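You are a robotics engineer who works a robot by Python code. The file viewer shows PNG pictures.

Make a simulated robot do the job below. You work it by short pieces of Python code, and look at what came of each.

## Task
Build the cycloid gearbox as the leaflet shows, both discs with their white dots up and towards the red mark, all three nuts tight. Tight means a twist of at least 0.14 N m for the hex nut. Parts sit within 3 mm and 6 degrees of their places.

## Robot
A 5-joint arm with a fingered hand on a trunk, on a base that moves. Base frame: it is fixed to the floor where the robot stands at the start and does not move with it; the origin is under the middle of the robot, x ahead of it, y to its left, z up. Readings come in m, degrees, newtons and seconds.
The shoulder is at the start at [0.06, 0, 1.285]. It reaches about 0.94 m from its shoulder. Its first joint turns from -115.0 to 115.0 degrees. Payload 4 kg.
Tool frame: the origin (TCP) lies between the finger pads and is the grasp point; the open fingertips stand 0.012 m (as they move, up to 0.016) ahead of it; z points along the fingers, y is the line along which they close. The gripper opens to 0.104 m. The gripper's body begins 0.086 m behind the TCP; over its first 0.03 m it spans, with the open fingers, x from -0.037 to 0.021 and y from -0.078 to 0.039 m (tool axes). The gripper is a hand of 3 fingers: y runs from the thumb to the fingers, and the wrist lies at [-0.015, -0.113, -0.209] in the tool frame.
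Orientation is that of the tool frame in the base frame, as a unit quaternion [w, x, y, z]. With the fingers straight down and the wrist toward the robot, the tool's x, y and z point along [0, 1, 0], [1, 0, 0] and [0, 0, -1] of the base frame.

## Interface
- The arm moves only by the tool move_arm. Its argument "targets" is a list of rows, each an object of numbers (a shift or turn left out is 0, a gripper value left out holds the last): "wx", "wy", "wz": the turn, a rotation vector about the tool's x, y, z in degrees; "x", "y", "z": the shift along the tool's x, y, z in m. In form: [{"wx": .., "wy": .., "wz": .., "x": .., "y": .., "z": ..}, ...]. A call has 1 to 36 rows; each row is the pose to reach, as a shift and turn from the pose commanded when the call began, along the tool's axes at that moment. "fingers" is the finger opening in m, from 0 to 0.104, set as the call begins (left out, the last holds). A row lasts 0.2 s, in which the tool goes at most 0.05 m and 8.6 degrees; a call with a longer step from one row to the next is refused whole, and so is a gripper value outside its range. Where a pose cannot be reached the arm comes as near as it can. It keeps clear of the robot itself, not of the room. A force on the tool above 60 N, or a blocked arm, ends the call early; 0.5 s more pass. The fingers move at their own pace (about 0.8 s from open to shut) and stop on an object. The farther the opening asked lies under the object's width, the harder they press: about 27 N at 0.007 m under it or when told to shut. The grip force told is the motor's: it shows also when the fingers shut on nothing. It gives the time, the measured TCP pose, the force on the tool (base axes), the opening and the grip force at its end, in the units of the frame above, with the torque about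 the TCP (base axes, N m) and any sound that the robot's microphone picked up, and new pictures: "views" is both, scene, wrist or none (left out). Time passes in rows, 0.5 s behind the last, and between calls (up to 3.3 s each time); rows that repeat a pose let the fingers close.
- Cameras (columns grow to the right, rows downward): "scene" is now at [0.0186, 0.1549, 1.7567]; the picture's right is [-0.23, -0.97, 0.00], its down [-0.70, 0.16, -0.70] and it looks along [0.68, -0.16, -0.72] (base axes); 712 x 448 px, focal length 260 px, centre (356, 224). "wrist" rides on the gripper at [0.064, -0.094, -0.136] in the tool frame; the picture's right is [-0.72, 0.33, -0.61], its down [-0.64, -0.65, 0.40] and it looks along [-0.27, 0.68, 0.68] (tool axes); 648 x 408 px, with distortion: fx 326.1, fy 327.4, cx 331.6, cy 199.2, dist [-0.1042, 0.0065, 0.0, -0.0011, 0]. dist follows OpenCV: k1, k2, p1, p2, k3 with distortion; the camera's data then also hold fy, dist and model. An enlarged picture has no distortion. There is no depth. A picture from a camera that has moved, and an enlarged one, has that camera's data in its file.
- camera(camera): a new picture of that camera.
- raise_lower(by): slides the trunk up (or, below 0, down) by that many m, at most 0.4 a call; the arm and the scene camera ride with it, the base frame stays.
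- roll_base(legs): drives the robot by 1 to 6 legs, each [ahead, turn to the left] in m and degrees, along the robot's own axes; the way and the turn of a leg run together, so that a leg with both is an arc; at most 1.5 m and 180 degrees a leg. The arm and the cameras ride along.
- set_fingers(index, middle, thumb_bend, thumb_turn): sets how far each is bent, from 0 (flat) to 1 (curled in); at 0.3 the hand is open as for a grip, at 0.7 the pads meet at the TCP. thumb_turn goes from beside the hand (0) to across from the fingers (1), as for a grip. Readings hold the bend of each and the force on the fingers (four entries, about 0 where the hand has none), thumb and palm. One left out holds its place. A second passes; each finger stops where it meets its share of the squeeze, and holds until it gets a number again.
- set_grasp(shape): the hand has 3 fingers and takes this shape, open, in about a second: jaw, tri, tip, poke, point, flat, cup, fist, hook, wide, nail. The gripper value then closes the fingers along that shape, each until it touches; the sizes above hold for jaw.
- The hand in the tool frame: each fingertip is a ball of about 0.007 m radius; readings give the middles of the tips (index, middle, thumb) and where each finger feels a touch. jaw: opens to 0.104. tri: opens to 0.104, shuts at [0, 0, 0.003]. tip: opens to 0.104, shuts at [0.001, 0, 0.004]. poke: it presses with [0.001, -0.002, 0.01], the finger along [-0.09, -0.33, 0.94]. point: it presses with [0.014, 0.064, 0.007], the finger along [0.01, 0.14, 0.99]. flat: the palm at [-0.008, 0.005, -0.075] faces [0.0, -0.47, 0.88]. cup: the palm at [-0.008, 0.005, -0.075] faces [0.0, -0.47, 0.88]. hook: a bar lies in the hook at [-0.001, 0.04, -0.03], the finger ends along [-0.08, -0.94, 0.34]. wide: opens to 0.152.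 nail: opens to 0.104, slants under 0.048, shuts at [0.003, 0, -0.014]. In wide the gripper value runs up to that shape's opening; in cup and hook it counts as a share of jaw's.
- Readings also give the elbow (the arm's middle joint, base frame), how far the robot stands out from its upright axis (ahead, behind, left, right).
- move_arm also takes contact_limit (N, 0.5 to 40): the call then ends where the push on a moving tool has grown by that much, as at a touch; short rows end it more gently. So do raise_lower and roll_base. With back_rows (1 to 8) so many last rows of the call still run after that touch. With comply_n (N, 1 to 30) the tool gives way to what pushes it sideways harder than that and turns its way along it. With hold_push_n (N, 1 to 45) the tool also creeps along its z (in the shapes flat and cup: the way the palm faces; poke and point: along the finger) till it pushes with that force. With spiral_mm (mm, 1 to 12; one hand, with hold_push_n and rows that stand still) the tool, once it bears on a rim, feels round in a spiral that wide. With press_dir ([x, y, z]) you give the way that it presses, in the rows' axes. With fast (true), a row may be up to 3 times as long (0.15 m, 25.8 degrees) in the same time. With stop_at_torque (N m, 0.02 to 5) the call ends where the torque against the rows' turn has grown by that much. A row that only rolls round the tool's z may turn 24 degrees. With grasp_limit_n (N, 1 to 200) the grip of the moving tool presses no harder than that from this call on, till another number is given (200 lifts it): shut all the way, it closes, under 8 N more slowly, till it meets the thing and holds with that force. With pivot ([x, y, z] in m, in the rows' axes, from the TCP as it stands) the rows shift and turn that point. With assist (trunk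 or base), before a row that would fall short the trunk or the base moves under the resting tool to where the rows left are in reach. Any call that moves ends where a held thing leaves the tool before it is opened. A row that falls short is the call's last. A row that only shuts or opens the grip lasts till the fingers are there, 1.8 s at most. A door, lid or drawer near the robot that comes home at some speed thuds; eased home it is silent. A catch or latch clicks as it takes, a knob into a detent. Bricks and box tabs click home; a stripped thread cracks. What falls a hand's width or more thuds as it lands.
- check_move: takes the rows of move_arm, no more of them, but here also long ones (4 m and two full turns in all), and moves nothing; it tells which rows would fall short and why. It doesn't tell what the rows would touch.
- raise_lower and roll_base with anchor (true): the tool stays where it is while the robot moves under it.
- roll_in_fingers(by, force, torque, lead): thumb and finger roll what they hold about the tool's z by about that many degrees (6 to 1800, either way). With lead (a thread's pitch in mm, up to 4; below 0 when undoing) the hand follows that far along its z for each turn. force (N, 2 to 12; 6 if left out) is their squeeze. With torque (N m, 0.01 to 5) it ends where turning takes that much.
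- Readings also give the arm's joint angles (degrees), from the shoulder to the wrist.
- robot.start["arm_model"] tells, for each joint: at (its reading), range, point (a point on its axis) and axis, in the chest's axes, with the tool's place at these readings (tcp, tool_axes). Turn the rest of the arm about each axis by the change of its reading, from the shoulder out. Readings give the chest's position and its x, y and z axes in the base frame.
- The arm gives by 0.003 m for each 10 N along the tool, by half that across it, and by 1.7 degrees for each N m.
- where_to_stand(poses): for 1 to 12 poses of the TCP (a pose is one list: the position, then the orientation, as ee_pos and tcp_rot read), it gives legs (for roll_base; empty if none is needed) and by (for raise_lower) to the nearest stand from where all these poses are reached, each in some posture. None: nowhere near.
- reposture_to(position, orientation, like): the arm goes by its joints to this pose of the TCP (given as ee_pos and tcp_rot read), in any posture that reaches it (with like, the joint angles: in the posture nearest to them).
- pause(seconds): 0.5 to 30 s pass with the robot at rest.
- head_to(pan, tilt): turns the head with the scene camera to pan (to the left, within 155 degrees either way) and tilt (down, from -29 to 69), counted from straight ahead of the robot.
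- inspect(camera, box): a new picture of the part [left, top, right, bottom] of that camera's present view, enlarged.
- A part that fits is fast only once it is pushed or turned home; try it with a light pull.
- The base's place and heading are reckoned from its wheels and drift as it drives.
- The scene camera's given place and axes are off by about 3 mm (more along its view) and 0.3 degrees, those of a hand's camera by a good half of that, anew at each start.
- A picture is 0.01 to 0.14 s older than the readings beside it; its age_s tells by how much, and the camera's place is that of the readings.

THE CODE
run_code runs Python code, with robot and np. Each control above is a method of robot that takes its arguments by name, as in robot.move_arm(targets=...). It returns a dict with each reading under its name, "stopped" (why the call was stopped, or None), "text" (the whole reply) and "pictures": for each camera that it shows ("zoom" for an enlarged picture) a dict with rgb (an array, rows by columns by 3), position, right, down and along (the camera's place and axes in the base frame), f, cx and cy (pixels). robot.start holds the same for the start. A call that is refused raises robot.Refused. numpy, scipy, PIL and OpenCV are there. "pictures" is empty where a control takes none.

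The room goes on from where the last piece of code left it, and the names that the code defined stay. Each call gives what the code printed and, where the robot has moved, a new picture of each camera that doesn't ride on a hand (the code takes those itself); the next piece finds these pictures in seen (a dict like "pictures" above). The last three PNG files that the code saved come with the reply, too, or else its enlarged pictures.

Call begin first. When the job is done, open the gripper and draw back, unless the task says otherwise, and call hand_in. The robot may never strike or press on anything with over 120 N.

Request:
begin()

```text
The code runs in /workdir/runs/start0.
clock: 0.0
ee_pos: [0.2816, 0.1893, 0.6168]
tcp_rot: [0.176, 0.409, 0.776, 0.446]
wrist_force: [0.0, 0.0, -0.3]
torque: [-0.01, 0.0, 0.01]
opening: 0.1036
grasp_force: 0.1
shape: jaw
bend: [0.3, 0.3, 0.3, 0.97]
finger forces: [0.1, 0.0, 0.1, 0.0, 0.0, 0.0]
fingertips: [[0.0055, 0.0586, 0.0027], [-0.011, 0.0591, 0.0039], [-0.0005, -0.0591, 0.0017]]
joint angles: [-37.0, 148.4, 0.0, 52.6, 0.0, -115.2, 5.3]
elbow: [0.1787, 0.0869, 0.9775]
trunk travel left (down, up): [-0.798, 0.192]
robot x, y, heading: [-0.0032, 0.0013, -0.1]
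stands out: [0.33, 0.286, 0.326, 0.326]
chest position: [0.0, -0.0004, 1.2857]
chest axes: [[1.0, 0.0, 0.0], [0.0, 1.0, -0.0001], [0.0, 0.0001, 1.0]]
head pan, tilt: [-13.0, 45.8]
at 0 s; pictures: scene
```

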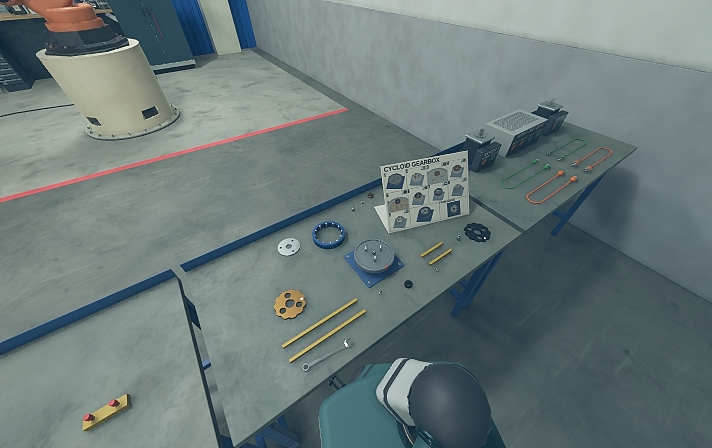

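```python
import numpy as np, json
from PIL import Image
print(robot.start.keys())
print(robot.start['arm_model'])
print(robot.start['text'])
def save(p,name):
    Image.fromarray(np.asarray(p['rgb']).astype(np.uint8)).save(name)
r=robot.inspect(camera='scene',box=[370,145,480,240]); save(r['pictures']['zoom'],'a.png'); print(r['text'])
r=robot.inspect(camera='scene',box=[260,185,400,300]); save(r['pictures']['zoom'],'b.png')
r=robot.inspect(camera='scene',box=[360,205,500,305]); save(r['pictures']['zoom'],'c.png')
print({k:v for k,v in r['pictures']['zoom'].items() if k!='rgb'}, r['pictures']['zoom']['rgb'].shape)
```

```text
dict_keys(['stopped', 'text', 'clock', 'ee_pos', 'tcp_rot', 'wrist_force', 'torque', 'opening', 'grasp_force', 'shape', 'bend', 'finger forces', 'fingertips', 'joint angles', 'elbow', 'trunk travel left (down, up)', 'robot x, y, heading', 'stands out', 'chest position', 'chest axes', 'head pan, tilt', 'pictures', 'arm_model'])
{'at': [-36.99, 148.44, 0.0, 52.6, 0.0, -115.17, 5.33], 'range': [[-112.0, 112.0], [-18.0, 155.0], [0.0, 0.0], [2.0, 147.0], [0.0, 0.0], [-115.0, 115.0], [-172.0, 172.0]], 'point': [[0.06, -0.0001, -0.0999], [0.06, -0.0002, 0.0001], [0.1026, 0.0319, -0.0867], [0.1764, 0.0876, -0.3087], [0.1717, 0.0841, -0.428], [0.1026, 0.032, -0.6531], [0.1583, 0.074, -0.648]], 'axis': [[0.0, 0.0001, -1.0], [-0.6017, 0.7988, 0.0001], [0.0, 0.0, 0.0], [-0.6017, 0.7988, 0.0001], [0.0, 0.0, 0.0], [-0.6017, 0.7988, 0.0001], [0.7967, 0.6001, 0.072]], 'slides': [False, False, False, False, False, False, False], 'tcp': [0.281, 0.1893, -0.6698], 'tool_axes': [[-0.6044, 0.7913, 0.0928], [0.4785, 0.2674, 0.8364], [0.637, 0.5499, -0.5402]]}
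clock: 0.0
ee_pos: [0.2816, 0.1893, 0.6168]
tcp_rot: [0.176, 0.409, 0.776, 0.446]
wrist_force: [0.0, 0.0, -0.3]
torque: [-0.01, 0.0, 0.01]
opening: 0.1036
grasp_force: 0.1
shape: jaw
bend: [0.3, 0.3, 0.3, 0.97]
finger forces: [0.1, 0.0, 0.1, 0.0, 0.0, 0.0]
fingertips: [[0.0055, 0.0586, 0.0027], [-0.011, 0.0591, 0.0039], [-0.0005, -0.0591, 0.0017]]
joint angles: [-37.0, 148.4, 0.0, 52.6, 0.0, -115.2, 5.3]
elbow: [0.1787, 0.0869, 0.9775]
trunk travel left (down, up): [-0.798, 0.192]
robot x, y, heading: [-0.0032, 0.0013, -0.1]
stands out: [0.33, 0.286, 0.326, 0.326]
chest position: [0.0, -0.0004, 1.2857]
chest axes: [[1.0, 0.0, 0.0], [0.0, 1.0, -0.0001], [0.0, 0.0001, 1.0]]
head pan, tilt: [-13.0, 45.8]
4.72 times; it has an f, cx and cy of its own
{'position': array([0.0186, 0.1549, 1.7567]), 'right': array([-2.257e-01, -9.742e-01,  1.000e-04]), 'down': array([-0.6987,  0.1618, -0.6969]), 'along': array([ 0.6789, -0.1574, -0.7172]), 'f': 1163.5, 'cx': 24.5, 'cy': 85.1, 'age_s': 0.076} (448, 712, 3)
at 0 s; pictures: a.png, b.png, c.png
```

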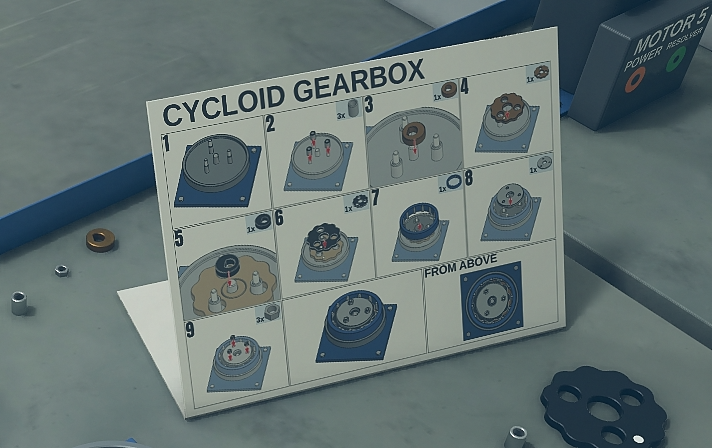

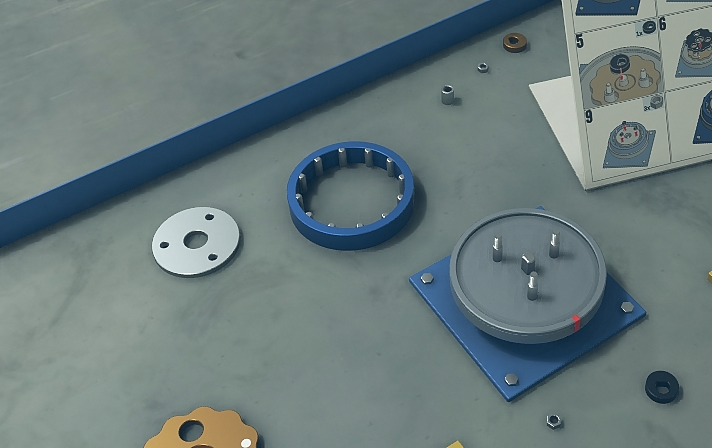

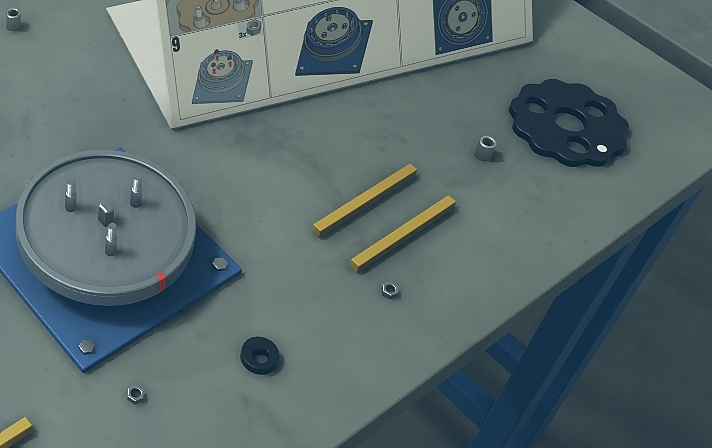

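```python
def zoom(box,name,cam='scene',up=1):
    r=robot.inspect(camera=cam,box=list(box)); p=r['pictures']['zoom']
    im=Image.fromarray(np.asarray(p['rgb']).astype(np.uint8))
    if up!=1: im=im.resize((int(im.width*up),int(im.height*up)),Image.LANCZOS)
    im.save(name); return p
zoom([378,158,428,196],'a.png',up=1.5);zoom([422,152,472,190],'b.png',up=1.5);zoom([262,275,392,385],'c.png',up=1.5)
```

```text
at 0 s; pictures: a.png, b.png, c.png
```

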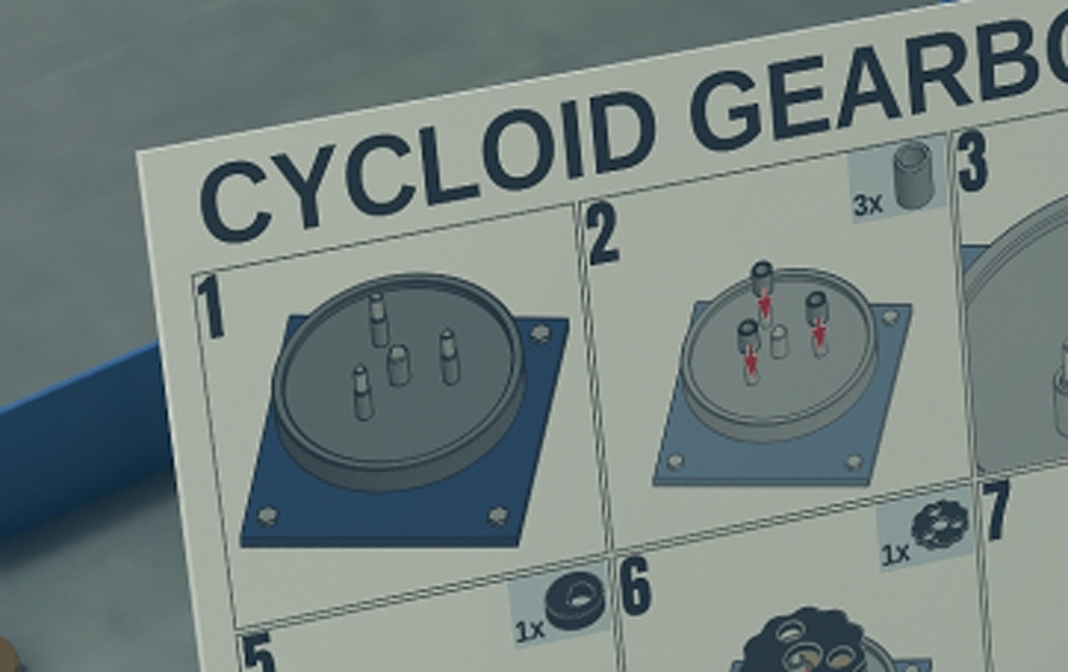

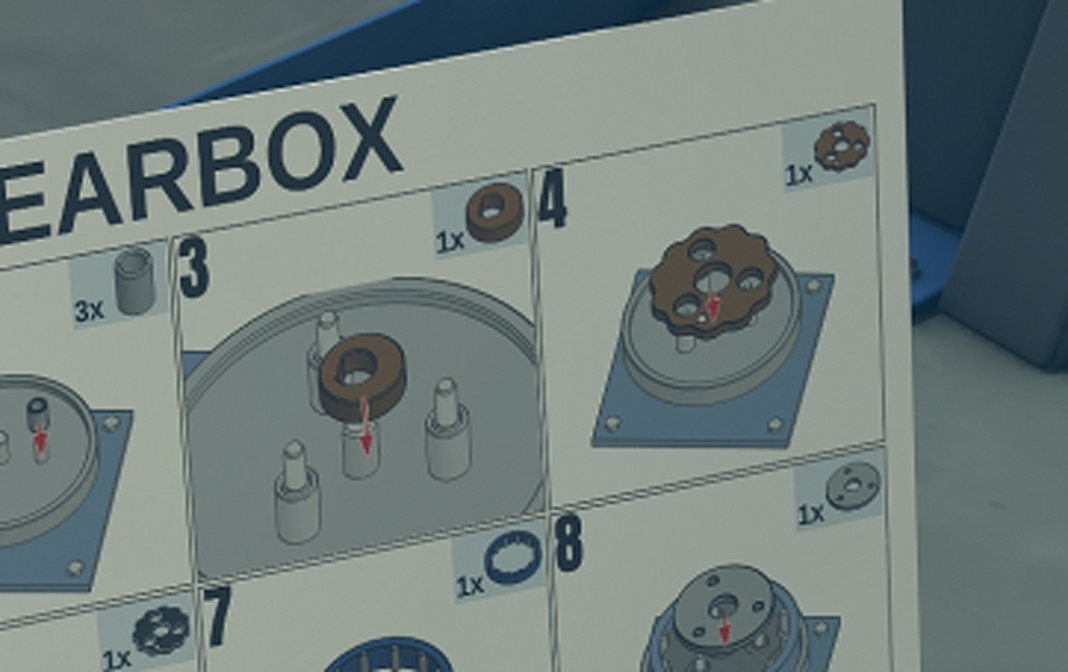

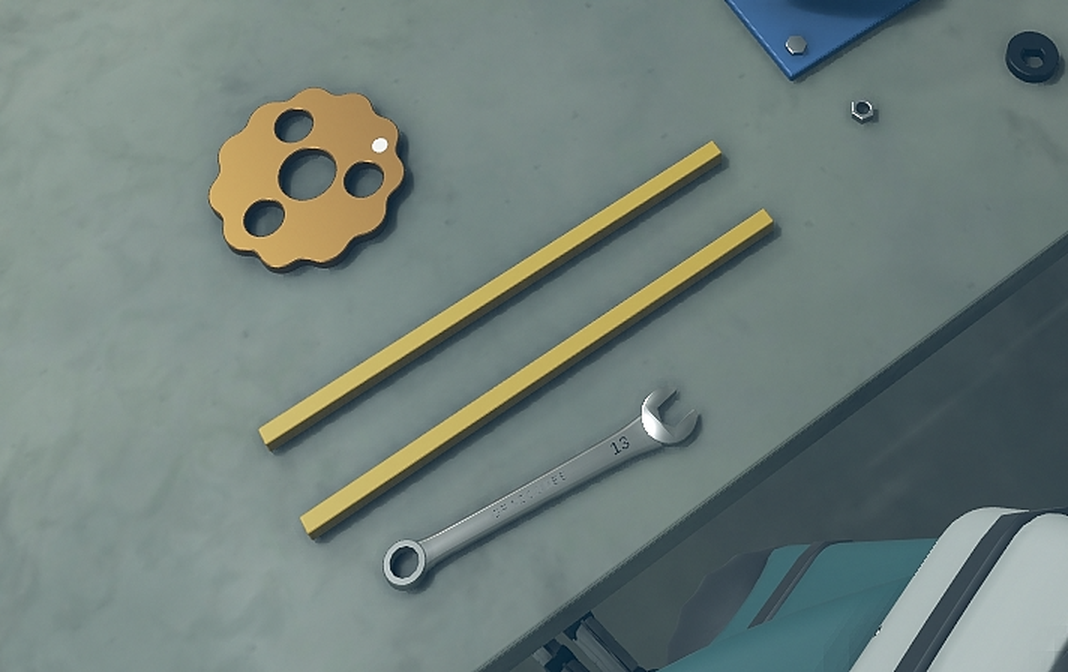

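```python
zoom([380,188,430,222],'a.png',up=1.5);zoom([422,176,472,210],'b.png',up=1.5);zoom([385,195,470,235],'c.png',up=1.5)
```

```text
at 0 s; pictures: a.png, b.png, c.png
```

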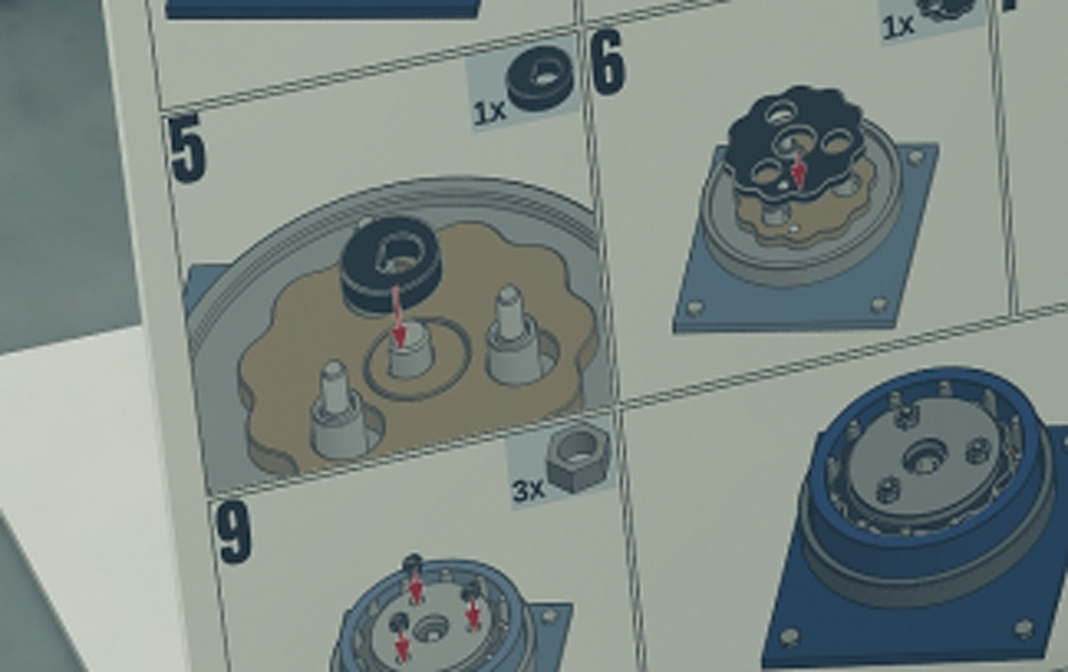

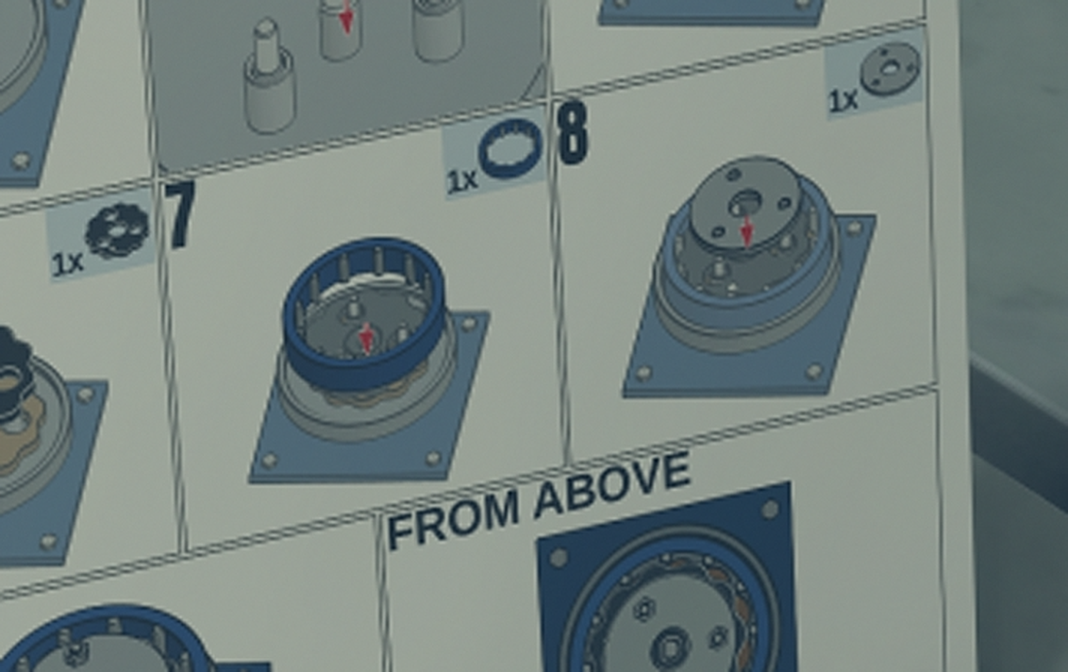

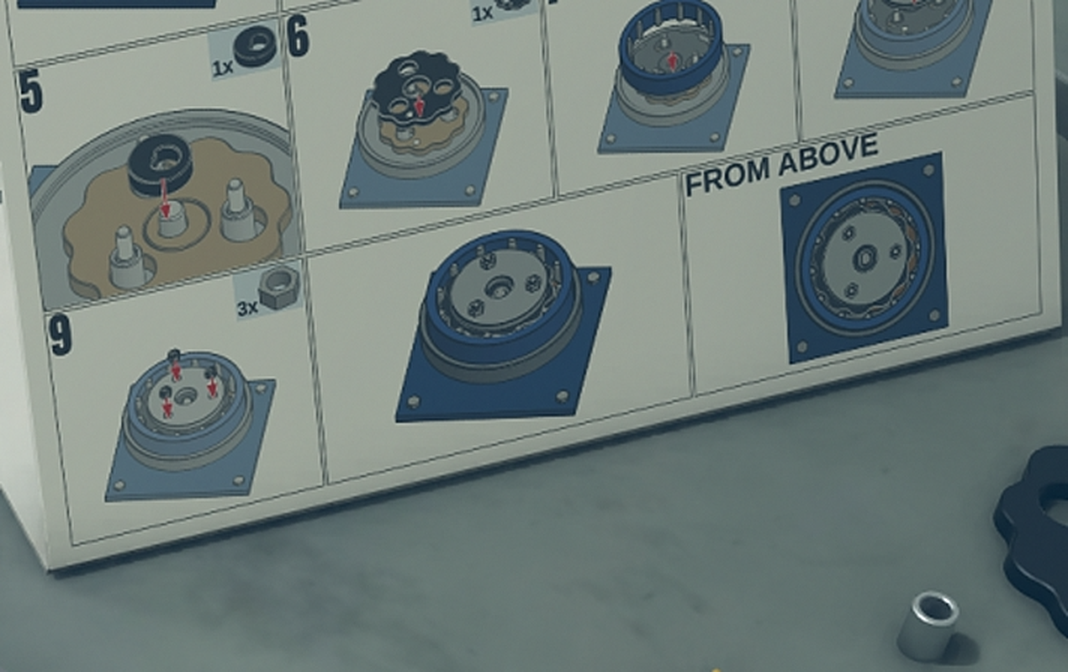

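```python
P0=robot.camera(camera='scene')['pictures']['scene']
r=robot.head_to(pan=-10,tilt=69); P1=r['pictures']['scene']; save(P1,'a.png'); print({k:v for k,v in P1.items() if k!='rgb'})
r=robot.head_to(pan=-150,tilt=55); P2=r['pictures']['scene']; save(P2,'b.png'); print({k:v for k,v in P2.items() if k!='rgb'})
r=robot.head_to(pan=120,tilt=55); P3=r['pictures']['scene']; save(P3,'c.png'); print({k:v for k,v in P3.items() if k!='rgb'})
r=robot.head_to(pan=-13,tilt=50); print(r['text'])
```

```text
{'position': array([-0.0049,  0.1634,  1.729 ]), 'right': array([-1.727e-01, -9.850e-01,  1.000e-04]), 'down': array([-0.918 ,  0.1609, -0.3625]), 'along': array([ 0.3571, -0.0627, -0.932 ]), 'f': 259.7, 'cx': 356.0, 'cy': 224.0, 'age_s': 0.078}
{'position': array([-0.1225,  0.1371,  1.7444]), 'right': array([-4.994e-01,  8.664e-01, -1.000e-04]), 'down': array([ 0.7099,  0.4091, -0.5733]), 'along': array([-0.4966, -0.2864, -0.8194]), 'f': 259.7, 'cx': 356.0, 'cy': 224.0, 'age_s': 0.104}
{'position': array([-0.096 ,  0.2356,  1.7444]), 'right': array([ 8.668e-01,  4.987e-01, -1.000e-04]), 'down': array([ 0.4085, -0.71  , -0.5736]), 'along': array([-0.2861,  0.4971, -0.8192]), 'f': 259.7, 'cx': 356.0, 'cy': 224.0, 'age_s': 0.105}
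clock: 10.6
ee_pos: [0.2816, 0.1893, 0.6169]
tcp_rot: [0.176, 0.409, 0.776, 0.446]
wrist_force: [0.2, -0.2, 0.2]
torque: [-0.01, -0.01, 0.03]
opening: 0.1036
grasp_force: 0.1
shape: jaw
bend: [0.3, 0.3, 0.3, 0.97]
finger forces: [0.1, 0.0, 0.1, 0.0, 0.0, 0.1]
fingertips: [[0.0055, 0.0586, 0.0027], [-0.011, 0.0591, 0.0039], [-0.0005, -0.0591, 0.0017]]
joint angles: [-37.0, 148.4, 0.0, 52.6, 0.0, -115.2, 5.3]
elbow: [0.1787, 0.0869, 0.9775]
trunk travel left (down, up): [-0.798, 0.192]
robot x, y, heading: [-0.0032, 0.0013, -0.1]
stands out: [0.33, 0.286, 0.326, 0.326]
chest position: [0.0, -0.0004, 1.2857]
chest axes: [[1.0, 0.0, 0.0], [0.0, 1.0, -0.0001], [0.0, 0.0001, 1.0]]
head pan, tilt: [-13.1, 49.9]
at 11 s; pictures: scene, a.png, b.png, c.png
```

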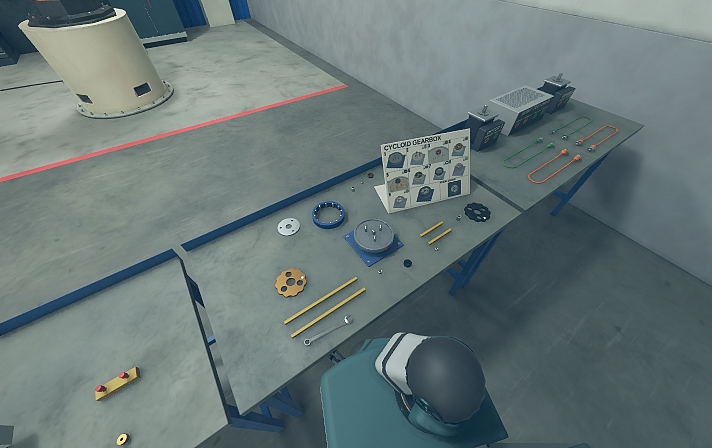

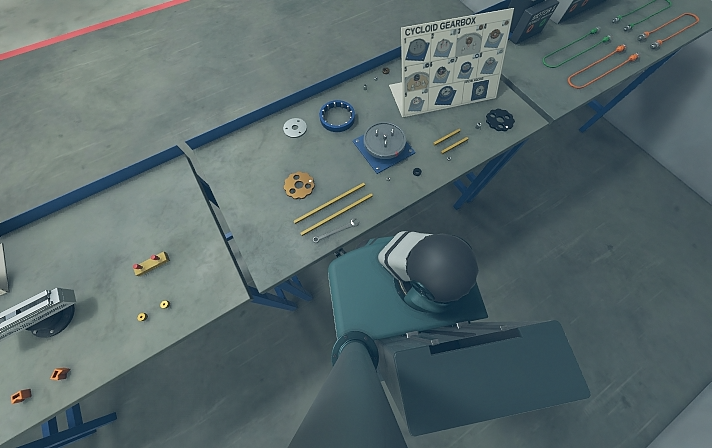

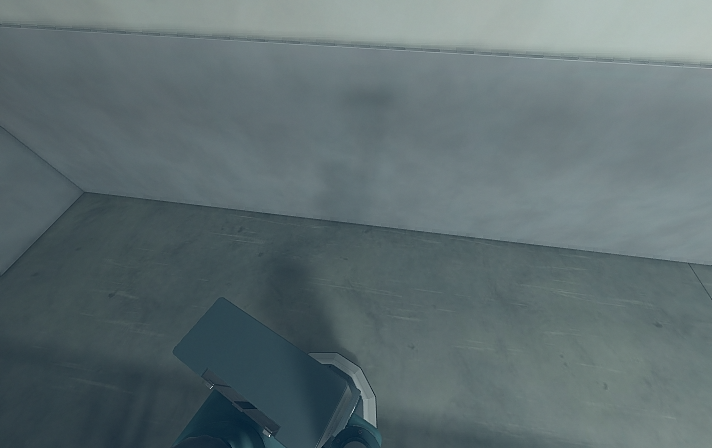

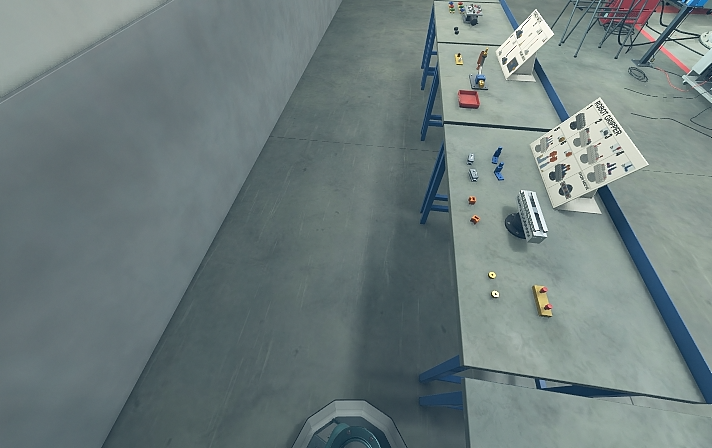

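```python
from scipy.spatial.transform import Rotation as Rot
import cv2
def ray(p,u,v):
    d=np.array(p['along'])+(u-p['cx'])/p['f']*np.array(p['right'])+(v-p['cy'])/p['f']*np.array(p['down'])
    return np.array(p['position']),d/np.linalg.norm(d)
def onz(p,u,v,z):
    o,d=ray(p,u,v); return o+d*(z-o[2])/d[2]
def proj(p,X):
    X=np.atleast_2d(X)-np.array(p['position'])
    z=X@np.array(p['along'])
    return np.squeeze(np.stack([p['cx']+p['f']*(X@np.array(p['right']))/z,p['cy']+p['f']*(X@np.array(p['down']))/z],-1))
def tri(rays):
    A=np.zeros((3,3));b=np.zeros(3)
    for o,d in rays:
        M=np.eye(3)-np.outer(d,d);A+=M;b+=M@o
    X=np.linalg.solve(A,b)
    return X,[float(np.linalg.norm(np.cross(X-o,d))) for o,d in rays]
ZA=zoom([270,185,420,300],'a.png')
r=robot.roll_base(legs=[[-0.3,0]]); print(r['text'])
save(r['pictures']['scene'],'b.png')
```

```text
clock: 12.7
ee_pos: [-0.0191, 0.1894, 0.6157]
tcp_rot: [0.176, 0.411, 0.776, 0.446]
wrist_force: [0.6, -0.5, -0.4]
torque: [-0.03, 0.02, 0.0]
opening: 0.1036
grasp_force: 0.0
shape: jaw
bend: [0.3, 0.3, 0.3, 0.97]
finger forces: [0.1, 0.1, 0.0, 0.1, 0.0, 0.0]
fingertips: [[0.0055, 0.0586, 0.0027], [-0.011, 0.0591, 0.0039], [-0.0005, -0.0591, 0.0017]]
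joint angles: [-37.0, 148.4, 0.0, 52.6, 0.0, -115.2, 5.3]
elbow: [-0.128, 0.0876, 0.9769]
trunk travel left (down, up): [-0.798, 0.192]
robot x, y, heading: [-0.3033, -0.0036, -0.2]
stands out: [0.331, 0.286, 0.326, 0.326]
chest position: [-0.3001, 0.0009, 1.2853]
chest axes: [[1.0, -0.0029, -0.0007], [0.0029, 1.0, -0.0001], [0.0007, 0.0001, 1.0]]
head pan, tilt: [-13.1, 49.9]
at 13 s; pictures: scene, a.png, b.png
```

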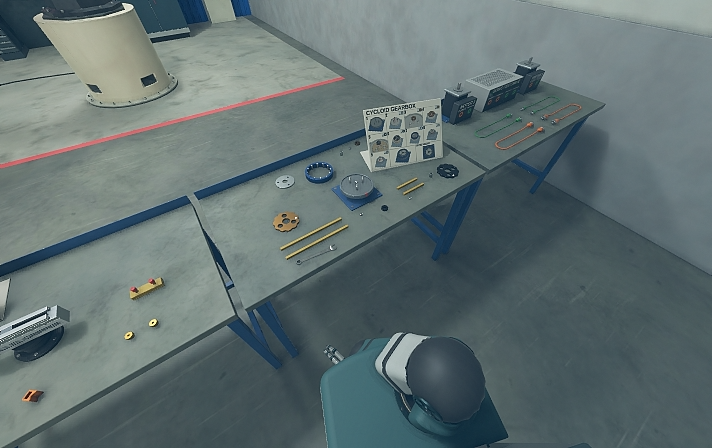

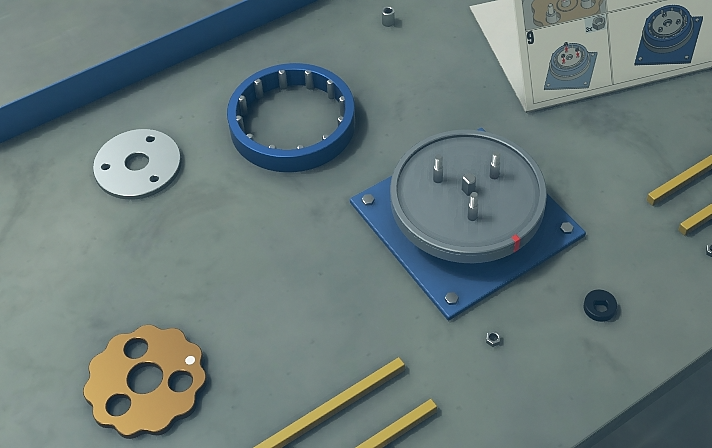

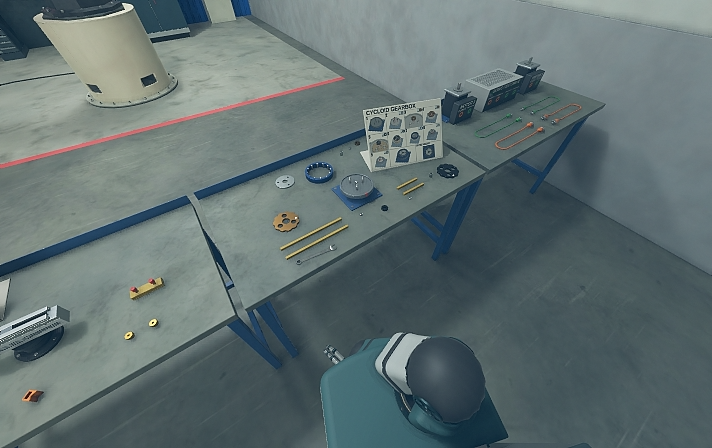

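```python
ZB=zoom([265,150,405,240],'a.png')
```

```text
at 13 s; pictures: a.png
```

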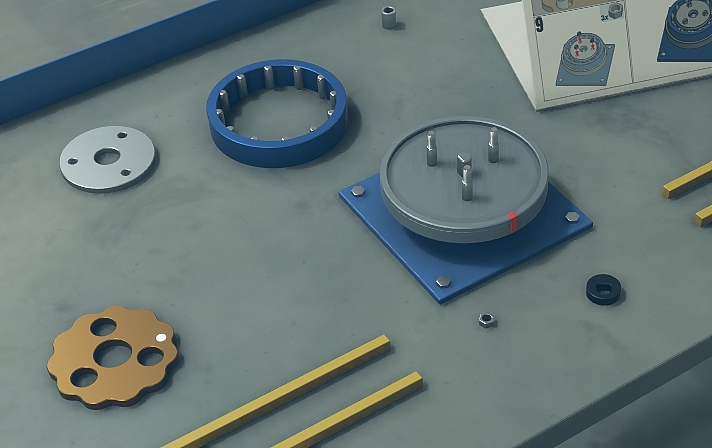

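```python
pairs={'dot':((190,360),(161,337.5)),'nut':((493,337),(486.5,318.5)),'boltL':((367.5,199),(358,190)),'boltF':((451,298),(443.5,281)),'boltR':((567,227.5),(572.5,216)),
'cover':((137,161),(107,156)),'red':((516,238),(512.5,215.5)),'leaf':((528,110),(537,110)),'stud':((473,195),(467,167)),'shaft':((468,180),(464,156))}
for k,(a,b) in pairs.items():
    X,e=tri([ray(ZA,*a),ray(ZB,*b)]); print(k,X.round(4),np.round(e,4))
```

```text
dot [0.5122 0.2411 0.8935] [0.0012 0.0012]
nut [ 0.4764 -0.0468  0.8838] [0.0012 0.0012]
boltL [0.6611 0.0377 0.8941] [0.0019 0.0019]
boltF [ 0.5235 -0.0172  0.892 ] [0.0016 0.0016]
boltR [ 0.5786 -0.1571  0.8928] [0.0015 0.0015]
cover [0.7702 0.2739 0.8933] [0.0016 0.0016]
red [ 0.5513 -0.0891  0.9332] [0.0014 0.0014]
leaf [ 0.7587 -0.1729  0.8781] [0.0007 0.0007]
stud [ 0.5873 -0.0539  0.9677] [0.0021 0.0021]
shaft [ 0.6142 -0.0572  0.9574] [0.0024 0.0024]
at 13 s; pictures: none, as the robot has not moved
```

```python
def ortho(p,z,x0,x1,y0,y1,res):
    # picture: up = +x, left = +y
    xs=np.arange(x1,x0,-res); ys=np.arange(y1,y0,-res)
    XX,YY=np.meshgrid(xs,ys,indexing='ij')
    P=np.stack([XX,YY,np.full_like(XX,z)],-1).reshape(-1,3)
    uv=proj(p,P).reshape(len(xs),len(ys),2).astype(np.float32)
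    return cv2.remap(np.asarray(p['rgb']).astype(np.uint8),uv[...,0]-0.5,uv[...,1]-0.5,cv2.INTER_CUBIC)
def grid(img,x1,y1,res,step):
    img=img.copy();H,W=img.shape[:2]
    x=np.floor(x1/step)*step
    while (x1-x)/res<H:
        v=int(round((x1-x)/res)); img[v,::4]=(255,255,0); cv2.putText(img,'%.3g'%round(x,4),(2,v-2),0,0.4,(255,255,0),1); x-=step
    y=np.floor(y1/step)*step
    while (y1-y)/res<W:
        u=int(round((y1-y)/res)); img[::4,u]=(255,255,0); cv2.putText(img,'%.3g'%round(y,4),(u+2,12),0,0.4,(255,255,0),1); y-=step
    return img
im=ortho(P0,0.885,0.1,1.1,-0.7,0.7,0.00125)
Image.fromarray(grid(im,1.1,0.7,0.00125,0.1)).save('a.png')
```

```text
at 13 s; pictures: a.png
```

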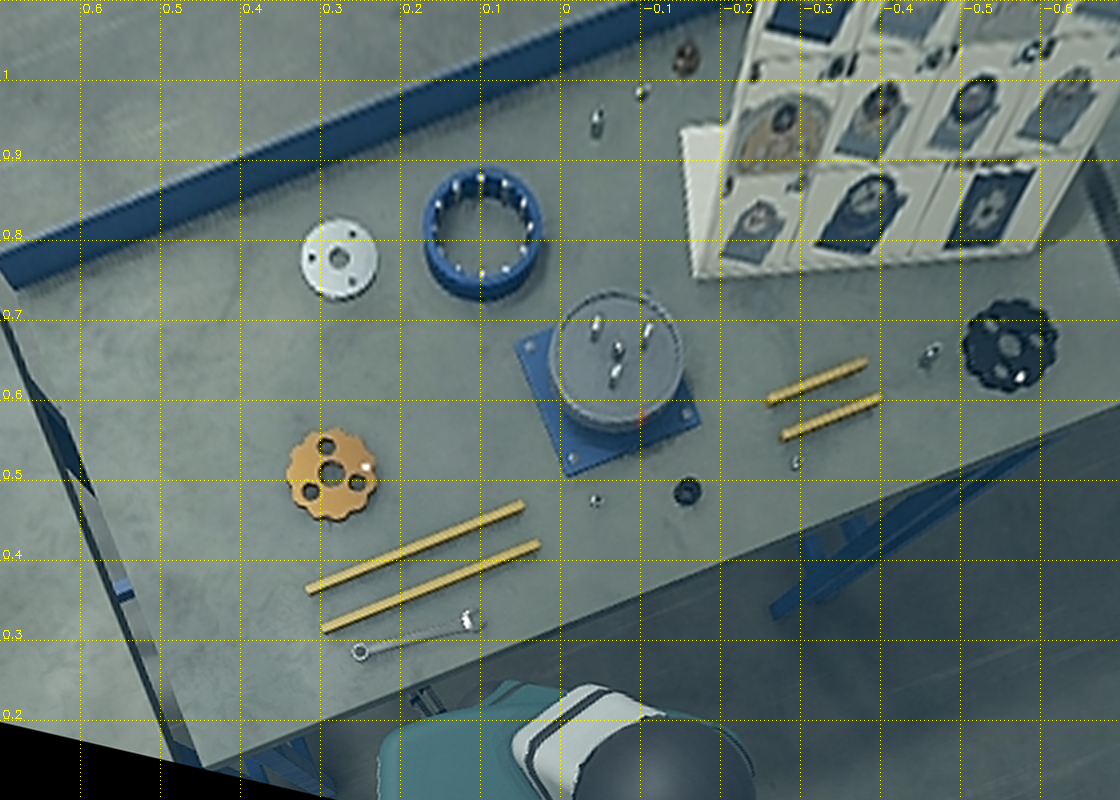

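```python
S=dict(robot.start)
def upd(r):
    for k,v in r.items():
        if k not in('pictures',): S[k]=v
    return r
def q2R(q): return Rot.from_quat([q[1],q[2],q[3],q[0]]).as_matrix()
def R2q(R):
    q=Rot.from_matrix(R).as_quat(); return [float(q[3]),float(q[0]),float(q[1]),float(q[2])]
def pose(): return np.array(S['ee_pos'],float),q2R(S['tcp_rot'])
def chest(): return np.array(S['chest position'],float),np.array(S['chest axes'],float).T
def j1pos():
    c,C=chest(); return c+C@np.array([0.06,0,0])
def Rdown(a):
    a=np.radians(a); er=np.array([np.cos(a),np.sin(a),0]); et=np.array([-np.sin(a),np.cos(a),0])
    return np.stack([et,er,[0,0,-1]],1)
def azim(p,j=None):
    j=j1pos() if j is None else j
    d=np.array(p[:2])-j[:2]; return np.degrees(np.arctan2(d[1],d[0])-np.arcsin(0.0151/np.linalg.norm(d)))
def brief(r=None):
    p,R=pose()
    print('t%.0f'%S['clock'],'p',p.round(4),'yaw %.2f'%np.degrees(np.arctan2(R[1,1],R[0,1])),'z',R[:,2].round(3),'F',S['wrist_force'],'T',S['torque'],'open',S['opening'],'gf',S['grasp_force'],'stop',S['stopped'])
r=upd(robot.roll_base(legs=[[-0.1,0]]))
r=upd(robot.raise_lower(by=0.15)); brief()
j=j1pos(); tgt=np.array([j[0]+0.42,j[1]-0.1,1.15])
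r=upd(robot.reposture_to(position=list(map(float,tgt)),orientation=R2q(Rdown(azim(tgt))))); print(r['text'])
print(type(r['ee_pos']),r['ee_pos'],r['tcp_rot'])
save(robot.camera(camera='wrist')['pictures']['wrist'],'a.png')
```

```text
t16 p [-0.1166  0.1893  0.7648] yaw 28.95 z [ 0.641  0.548 -0.538] F [0.4, 0.7, -0.2] T [0.03, 0.0, 0.0] open 0.1036 gf 0.0 stop None
clock: 20.6
ee_pos: [0.0814, -0.0996, 1.1509]
tcp_rot: [0.0, 0.796, 0.606, 0.0]
wrist_force: [-1.2, -0.2, 0.1]
torque: [0.0, -0.01, 0.03]
opening: 0.1037
grasp_force: 0.0
shape: jaw
bend: [0.3, 0.3, 0.3, 0.97]
finger forces: [0.1, 0.1, 0.1, 0.0, 0.0, 0.0]
fingertips: [[0.0055, 0.0586, 0.0027], [-0.011, 0.0591, 0.0039], [-0.0005, -0.0591, 0.0017]]
joint angles: [15.0, 32.6, 0.0, 136.6, 0.0, -26.2, 0.1]
elbow: [-0.1327, -0.0548, 1.7031]
trunk travel left (down, up): [-0.948, 0.042]
robot x, y, heading: [-0.3966, 0.0014, -0.3]
stands out: [0.553, 0.286, 0.326, 0.326]
chest position: [-0.3997, 0.0004, 1.4351]
chest axes: [[1.0, -0.006, -0.0001], [0.006, 1.0, -0.0001], [0.0001, 0.0001, 1.0]]
head pan, tilt: [-13.1, 49.9]
<class 'list'> [0.0814, -0.0996, 1.1509] [0.0, 0.796, 0.606, 0.0]
at 21 s; pictures: scene, a.png
```

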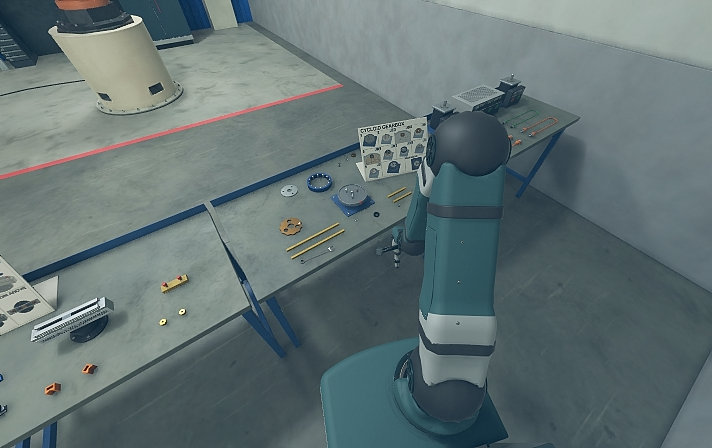

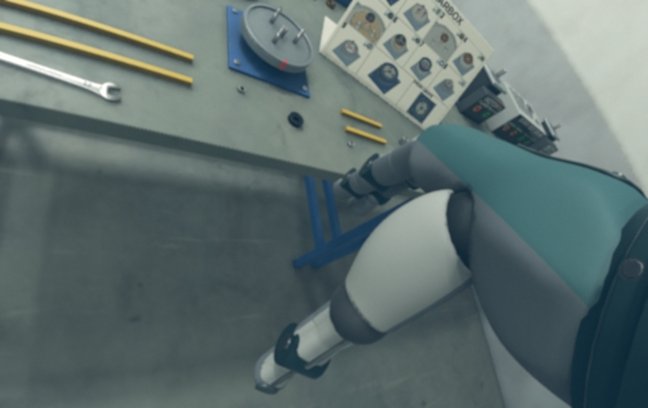

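```python
def rows_to(p1,R1,step=0.03,astep=5,n=None,p0=None,R0=None):
    if p0 is None: p0,R0=pose()
    d=R0.T@(np.array(p1)-p0); w=np.degrees(Rot.from_matrix(R0.T@R1).as_rotvec())
    if n is None: n=int(max(1,np.ceil(np.linalg.norm(d)/step),np.ceil(np.linalg.norm(w)/astep)))
    return [dict(x=float(d[0]*k/n),y=float(d[1]*k/n),z=float(d[2]*k/n),wx=float(w[0]*k/n),wy=float(w[1]*k/n),wz=float(w[2]*k/n)) for k in range(1,n+1)]
def row(p0,R0,p,R):
    d=R0.T@(np.array(p)-p0); w=np.degrees(Rot.from_matrix(R0.T@R).as_rotvec())
    return dict(x=float(d[0]),y=float(d[1]),z=float(d[2]),wx=float(w[0]),wy=float(w[1]),wz=float(w[2]))
def go(p1,step=0.03,hold=1,**kw):
    """straight line, fingers down, yaw following the arm plane"""
    p0,R0=pose(); p1=np.array(p1,float)
    da=abs((azim(p1)-azim(p0)+180)%360-180)
    n=int(max(1,np.ceil(np.linalg.norm(p1-p0)/step),np.ceil(da/4)))
    R1=Rdown(azim(p0)); e=Rot.from_matrix(R1.T@R0).as_rotvec()
    n=max(n,int(np.ceil(np.degrees(np.linalg.norm(e))/4)))
    rows=[]
    for k in range(1,n+1):
        p=p0+(p1-p0)*k/n
        rows.append(row(p0,R0,p,Rdown(azim(p))@Rot.from_rotvec(e*(1-k/n)).as_matrix()))
    rows+= [rows[-1]]*hold
    if len(rows)>36:
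        r=go(p0+(p1-p0)*0.5,step,0,**kw)
        if r['stopped']: return r
        return go(p1,step,hold,**kw)
    return upd(robot.move_arm(targets=rows,**kw))
j=j1pos()
r=go([j[0]+0.3,j[1]-0.35,1.15]); brief()
r=go([j[0]-0.05,j[1]-0.45,1.15]); brief()
print(S['stands out'])
r=upd(robot.head_to(pan=-30,tilt=69)); PA=r['pictures']['scene']; save(PA,'a.png')
r=upd(robot.head_to(pan=40,tilt=69)); PB=r['pictures']['scene']; save(PB,'b.png')
save(robot.camera(camera='wrist')['pictures']['wrist'],'c.png')
```

```text
t23 p [-0.0375 -0.3474  1.148 ] yaw -51.35 z [ 0.004  0.006 -1.   ] F [0.0, 0.0, -0.5] T [-0.02, 0.0, 0.02] open 0.1037 gf 0.0 stop None
t27 p [-0.3947 -0.4543  1.1536] yaw -98.37 z [-0.004 -0.004 -1.   ] F [0.0, 0.4, -0.4] T [0.01, -0.01, -0.01] open 0.1037 gf 0.1 stop None
[0.286, 0.286, 0.326, 0.529]
at 30 s; pictures: scene, a.png, b.png, c.png
```

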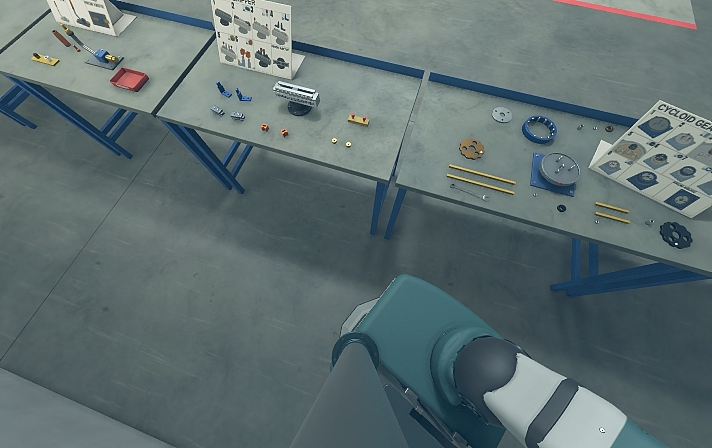

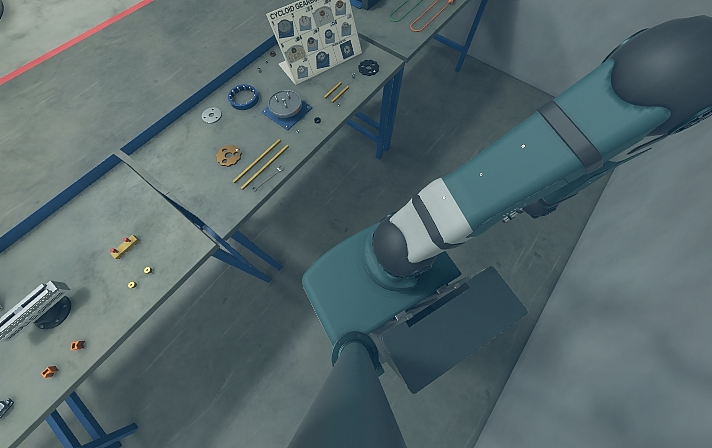

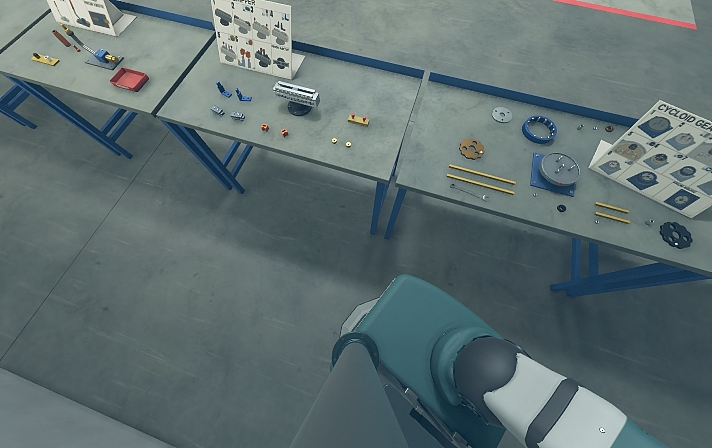

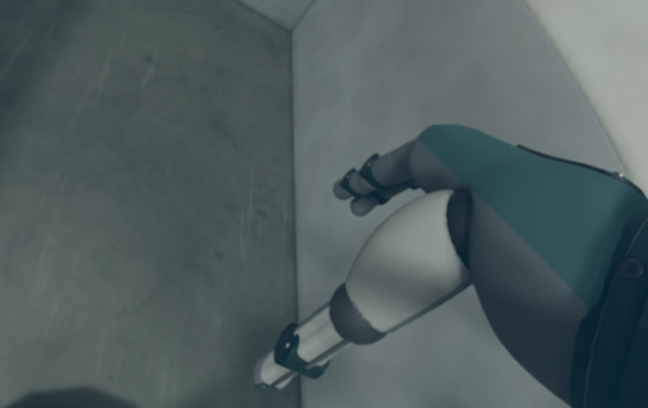

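```python
AM=robot.start['arm_model']
def fk(q,c=None,C=None,pts=False):
    if c is None: c,C=chest()
    T=np.eye(4); P=[]
    for i in (0,1,3,5,6):
        a=np.array(AM['axis'][i]);a/=np.linalg.norm(a); pt=np.array(AM['point'][i])
        P.append(c+C@(T[:3,:3]@pt+T[:3,3]))
        Rm=Rot.from_rotvec(a*np.radians(q[i]-AM['at'][i])).as_matrix()
        M=np.eye(4);M[:3,:3]=Rm;M[:3,3]=pt-Rm@pt; T=T@M
    p=c+C@(T[:3,:3]@np.array(AM['tcp'])+T[:3,3]); R=C@T[:3,:3]@np.array(AM['tool_axes']).T
    U,_,Vt=np.linalg.svd(R); R=U@Vt
    return (p,R,P) if pts else (p,R)
print(fk(S['joint angles']),pose())
q=[70,80,0,60,0,112,0]
p,R=fk(q); print(p,R.round(2))
r=upd(robot.reposture_to(position=p.tolist(),orientation=R2q(R),like=q)); brief(); print(S['joint angles'])
W=robot.camera(camera='wrist')['pictures']['wrist']; save(W,'a.png'); print({k:v for k,v in W.items() if k!='rgb'})
```

```text
(array([-0.39293556, -0.45441759,  1.1548588 ]), array([[ 0.98944347, -0.1448369 , -0.0048875 ],
       [-0.14485767, -0.98944358, -0.00420125],
       [-0.00422741,  0.00486489, -0.99997923]])) (array([-0.3946, -0.4543,  1.1536]), array([[ 0.98932702, -0.14564925, -0.0042828 ],
       [-0.14566527, -0.98932702, -0.00369842],
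       [-0.00369842,  0.0042828 , -0.99998399]]))
[-0.20286962 -0.3376266   1.17107314] [[ 0.94 -0.11 -0.32]
 [ 0.34  0.31  0.89]
 [ 0.   -0.95  0.33]]
t34 p [-0.2033 -0.3373  1.1711] yaw 108.93 z [-0.32   0.889  0.328] F [1.0, 0.3, 0.1] T [0.0, 0.01, 0.0] open 0.1037 gf 0.1 stop None
[70.0, 80.1, 0.0, 59.6, 0.0, 112.4, -0.2]
{'position': array([-0.0888, -0.465 ,  1.2152]), 'right': array([-0.5148, -0.6872, -0.5126]), 'down': array([-0.6643, -0.0583,  0.7452]), 'along': array([-0.5419,  0.7241, -0.4266]), 'f': 326.1, 'cx': 331.6, 'cy': 199.2, 'fy': 327.4, 'dist': array([-0.1042,  0.0065,  0.    , -0.0011,  0.    ]), 'model': 'radial', 'age_s': 0.086}
at 34 s; pictures: scene, a.png
```

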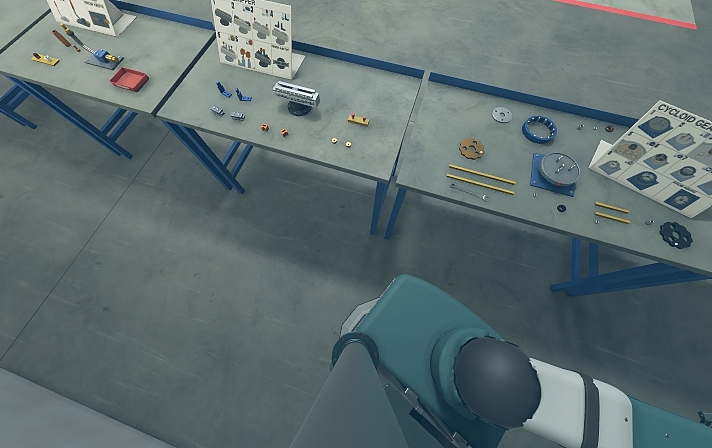

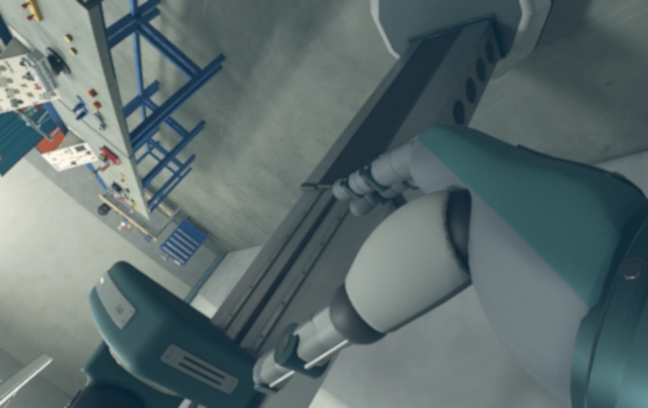

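```python
def proj(p,X):
    X=np.atleast_2d(X)-np.array(p['position'])
    z=X@np.array(p['along']); x=(X@np.array(p['right']))/z; y=(X@np.array(p['down']))/z
    if p.get('dist') is not None:
        k1,k2,p1,p2,k3=p['dist']; r2=x*x+y*y; r2c=np.minimum(r2,3.5); s=1+k1*r2c+k2*r2c**2+k3*r2c**3
        x,y=x*s+2*p1*x*y+p2*(r2+2*x*x), y*s+p1*(r2+2*y*y)+2*p2*x*y
    uv=np.stack([p['cx']+p['f']*x,p['cy']+p.get('fy',p['f'])*y],-1); uv[z<=0]=-1e4
    return np.squeeze(uv)
def ray(p,u,v):
    x=(u-p['cx'])/p['f']; y=(v-p['cy'])/p.get('fy',p['f'])
    if p.get('dist') is not None:
        x,y=cv2.undistortPoints(np.array([[[x,y]]],float),np.eye(3),np.array(p['dist'],float))[0,0]
    d=np.array(p['along'])+x*np.array(p['right'])+y*np.array(p['down'])
    return np.array(p['position']),d/np.linalg.norm(d)
def plane_img(p,o,eu,ev,W_,H_,res):
    U,V=np.meshgrid(np.arange(W_)*res,np.arange(H_)*res)
    P=np.array(o)+U[...,None]*np.array(eu)+V[...,None]*np.array(ev)
    uv=proj(p,P.reshape(-1,3)).reshape(H_,W_,2).astype(np.float32)
    return cv2.remap(np.asarray(p['rgb']).astype(np.uint8),uv[...,0]-0.5,uv[...,1]-0.5,cv2.INTER_CUBIC)
c,C=chest()
im=plane_img(W,[c[0]-0.4,-0.09,1.6],[1,0,0],[0,0,-1],400,800,0.002)
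for k in range(0,400,50): im[::4,k]=(255,255,0); cv2.putText(im,'%.1f'%(-0.4+k*0.002),(k+2,12),0,0.4,(255,255,0))
for k in range(0,800,50): im[k,::4]=(255,255,0); cv2.putText(im,'%.1f'%(1.6-k*0.002),(2,k-2),0,0.4,(255,255,0))
Image.fromarray(im).save('a.png')
```

```text
at 34 s; pictures: a.png
```

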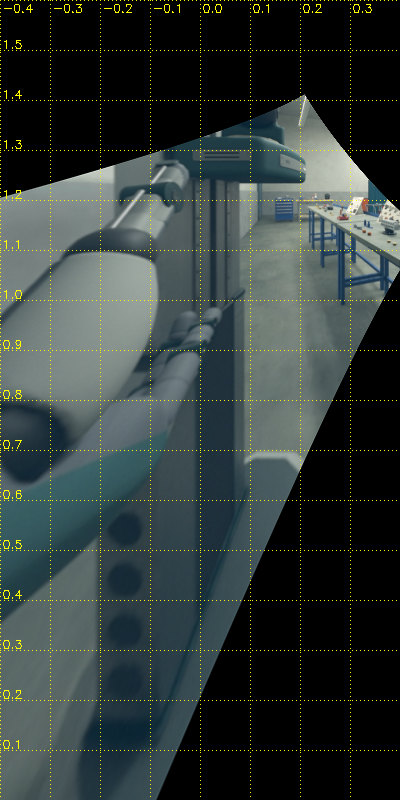

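```python
j=j1pos(); tgt=np.array([j[0]+0.2,j[1]-0.38,1.3])
r=upd(robot.reposture_to(position=list(map(float,tgt)),orientation=R2q(Rdown(azim(tgt))))); brief(); print(S['joint angles'],S['stands out'])
TH=21.6; G0=np.array([0.62,-0.06]); eN=np.array([np.cos(np.radians(TH)),np.sin(np.radians(TH))]); eT=np.array([-eN[1],eN[0]])
def toT(p): d=np.array(p[:2])-G0; return np.array([d@eN,d@eT])
def frT(N,T): return G0+N*eN+T*eT
def base():
    c,C=chest(); return c[:2].copy(),np.degrees(np.arctan2(C[1,0],C[0,0]))
def wrap(a): return (a+180)%360-180
def legs_to(xy,head,back=None):
    b,h=base(); d=np.array(xy)-b; L=np.linalg.norm(d)
    if L<0.002: return [[0,float(wrap(head-h))]]
    a=np.degrees(np.arctan2(d[1],d[0]))
    cf=abs(wrap(a-h))+abs(wrap(head-a)); cb=abs(wrap(a+180-h))+abs(wrap(head-a-180))
    if back is None: back=cb<cf
    if back: a+=180; L=-L
    return [[0,float(wrap(a-h))],[float(L),0],[0,float(wrap(head-a))]]
print(toT(base()[0]))
L=legs_to(frT(-0.62,0.0),TH); print(L)
```

```text
t37 p [-0.1396 -0.3798  1.2996] yaw -64.35 z [-0.     0.002 -1.   ] F [-0.6, 0.8, -0.6] T [0.01, 0.02, -0.01] open 0.1037 gf 0.1 stop None
[63.9, 5.9, 0.0, 136.7, 0.0, 0.5, 0.1] [0.304, 0.286, 0.326, 0.457]
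[-0.92562991  0.42993892]
[[0, -32.648418126666854], [0.5275008227952847, 0], [0, 54.59218867853835]]
at 37 s; pictures: scene
```

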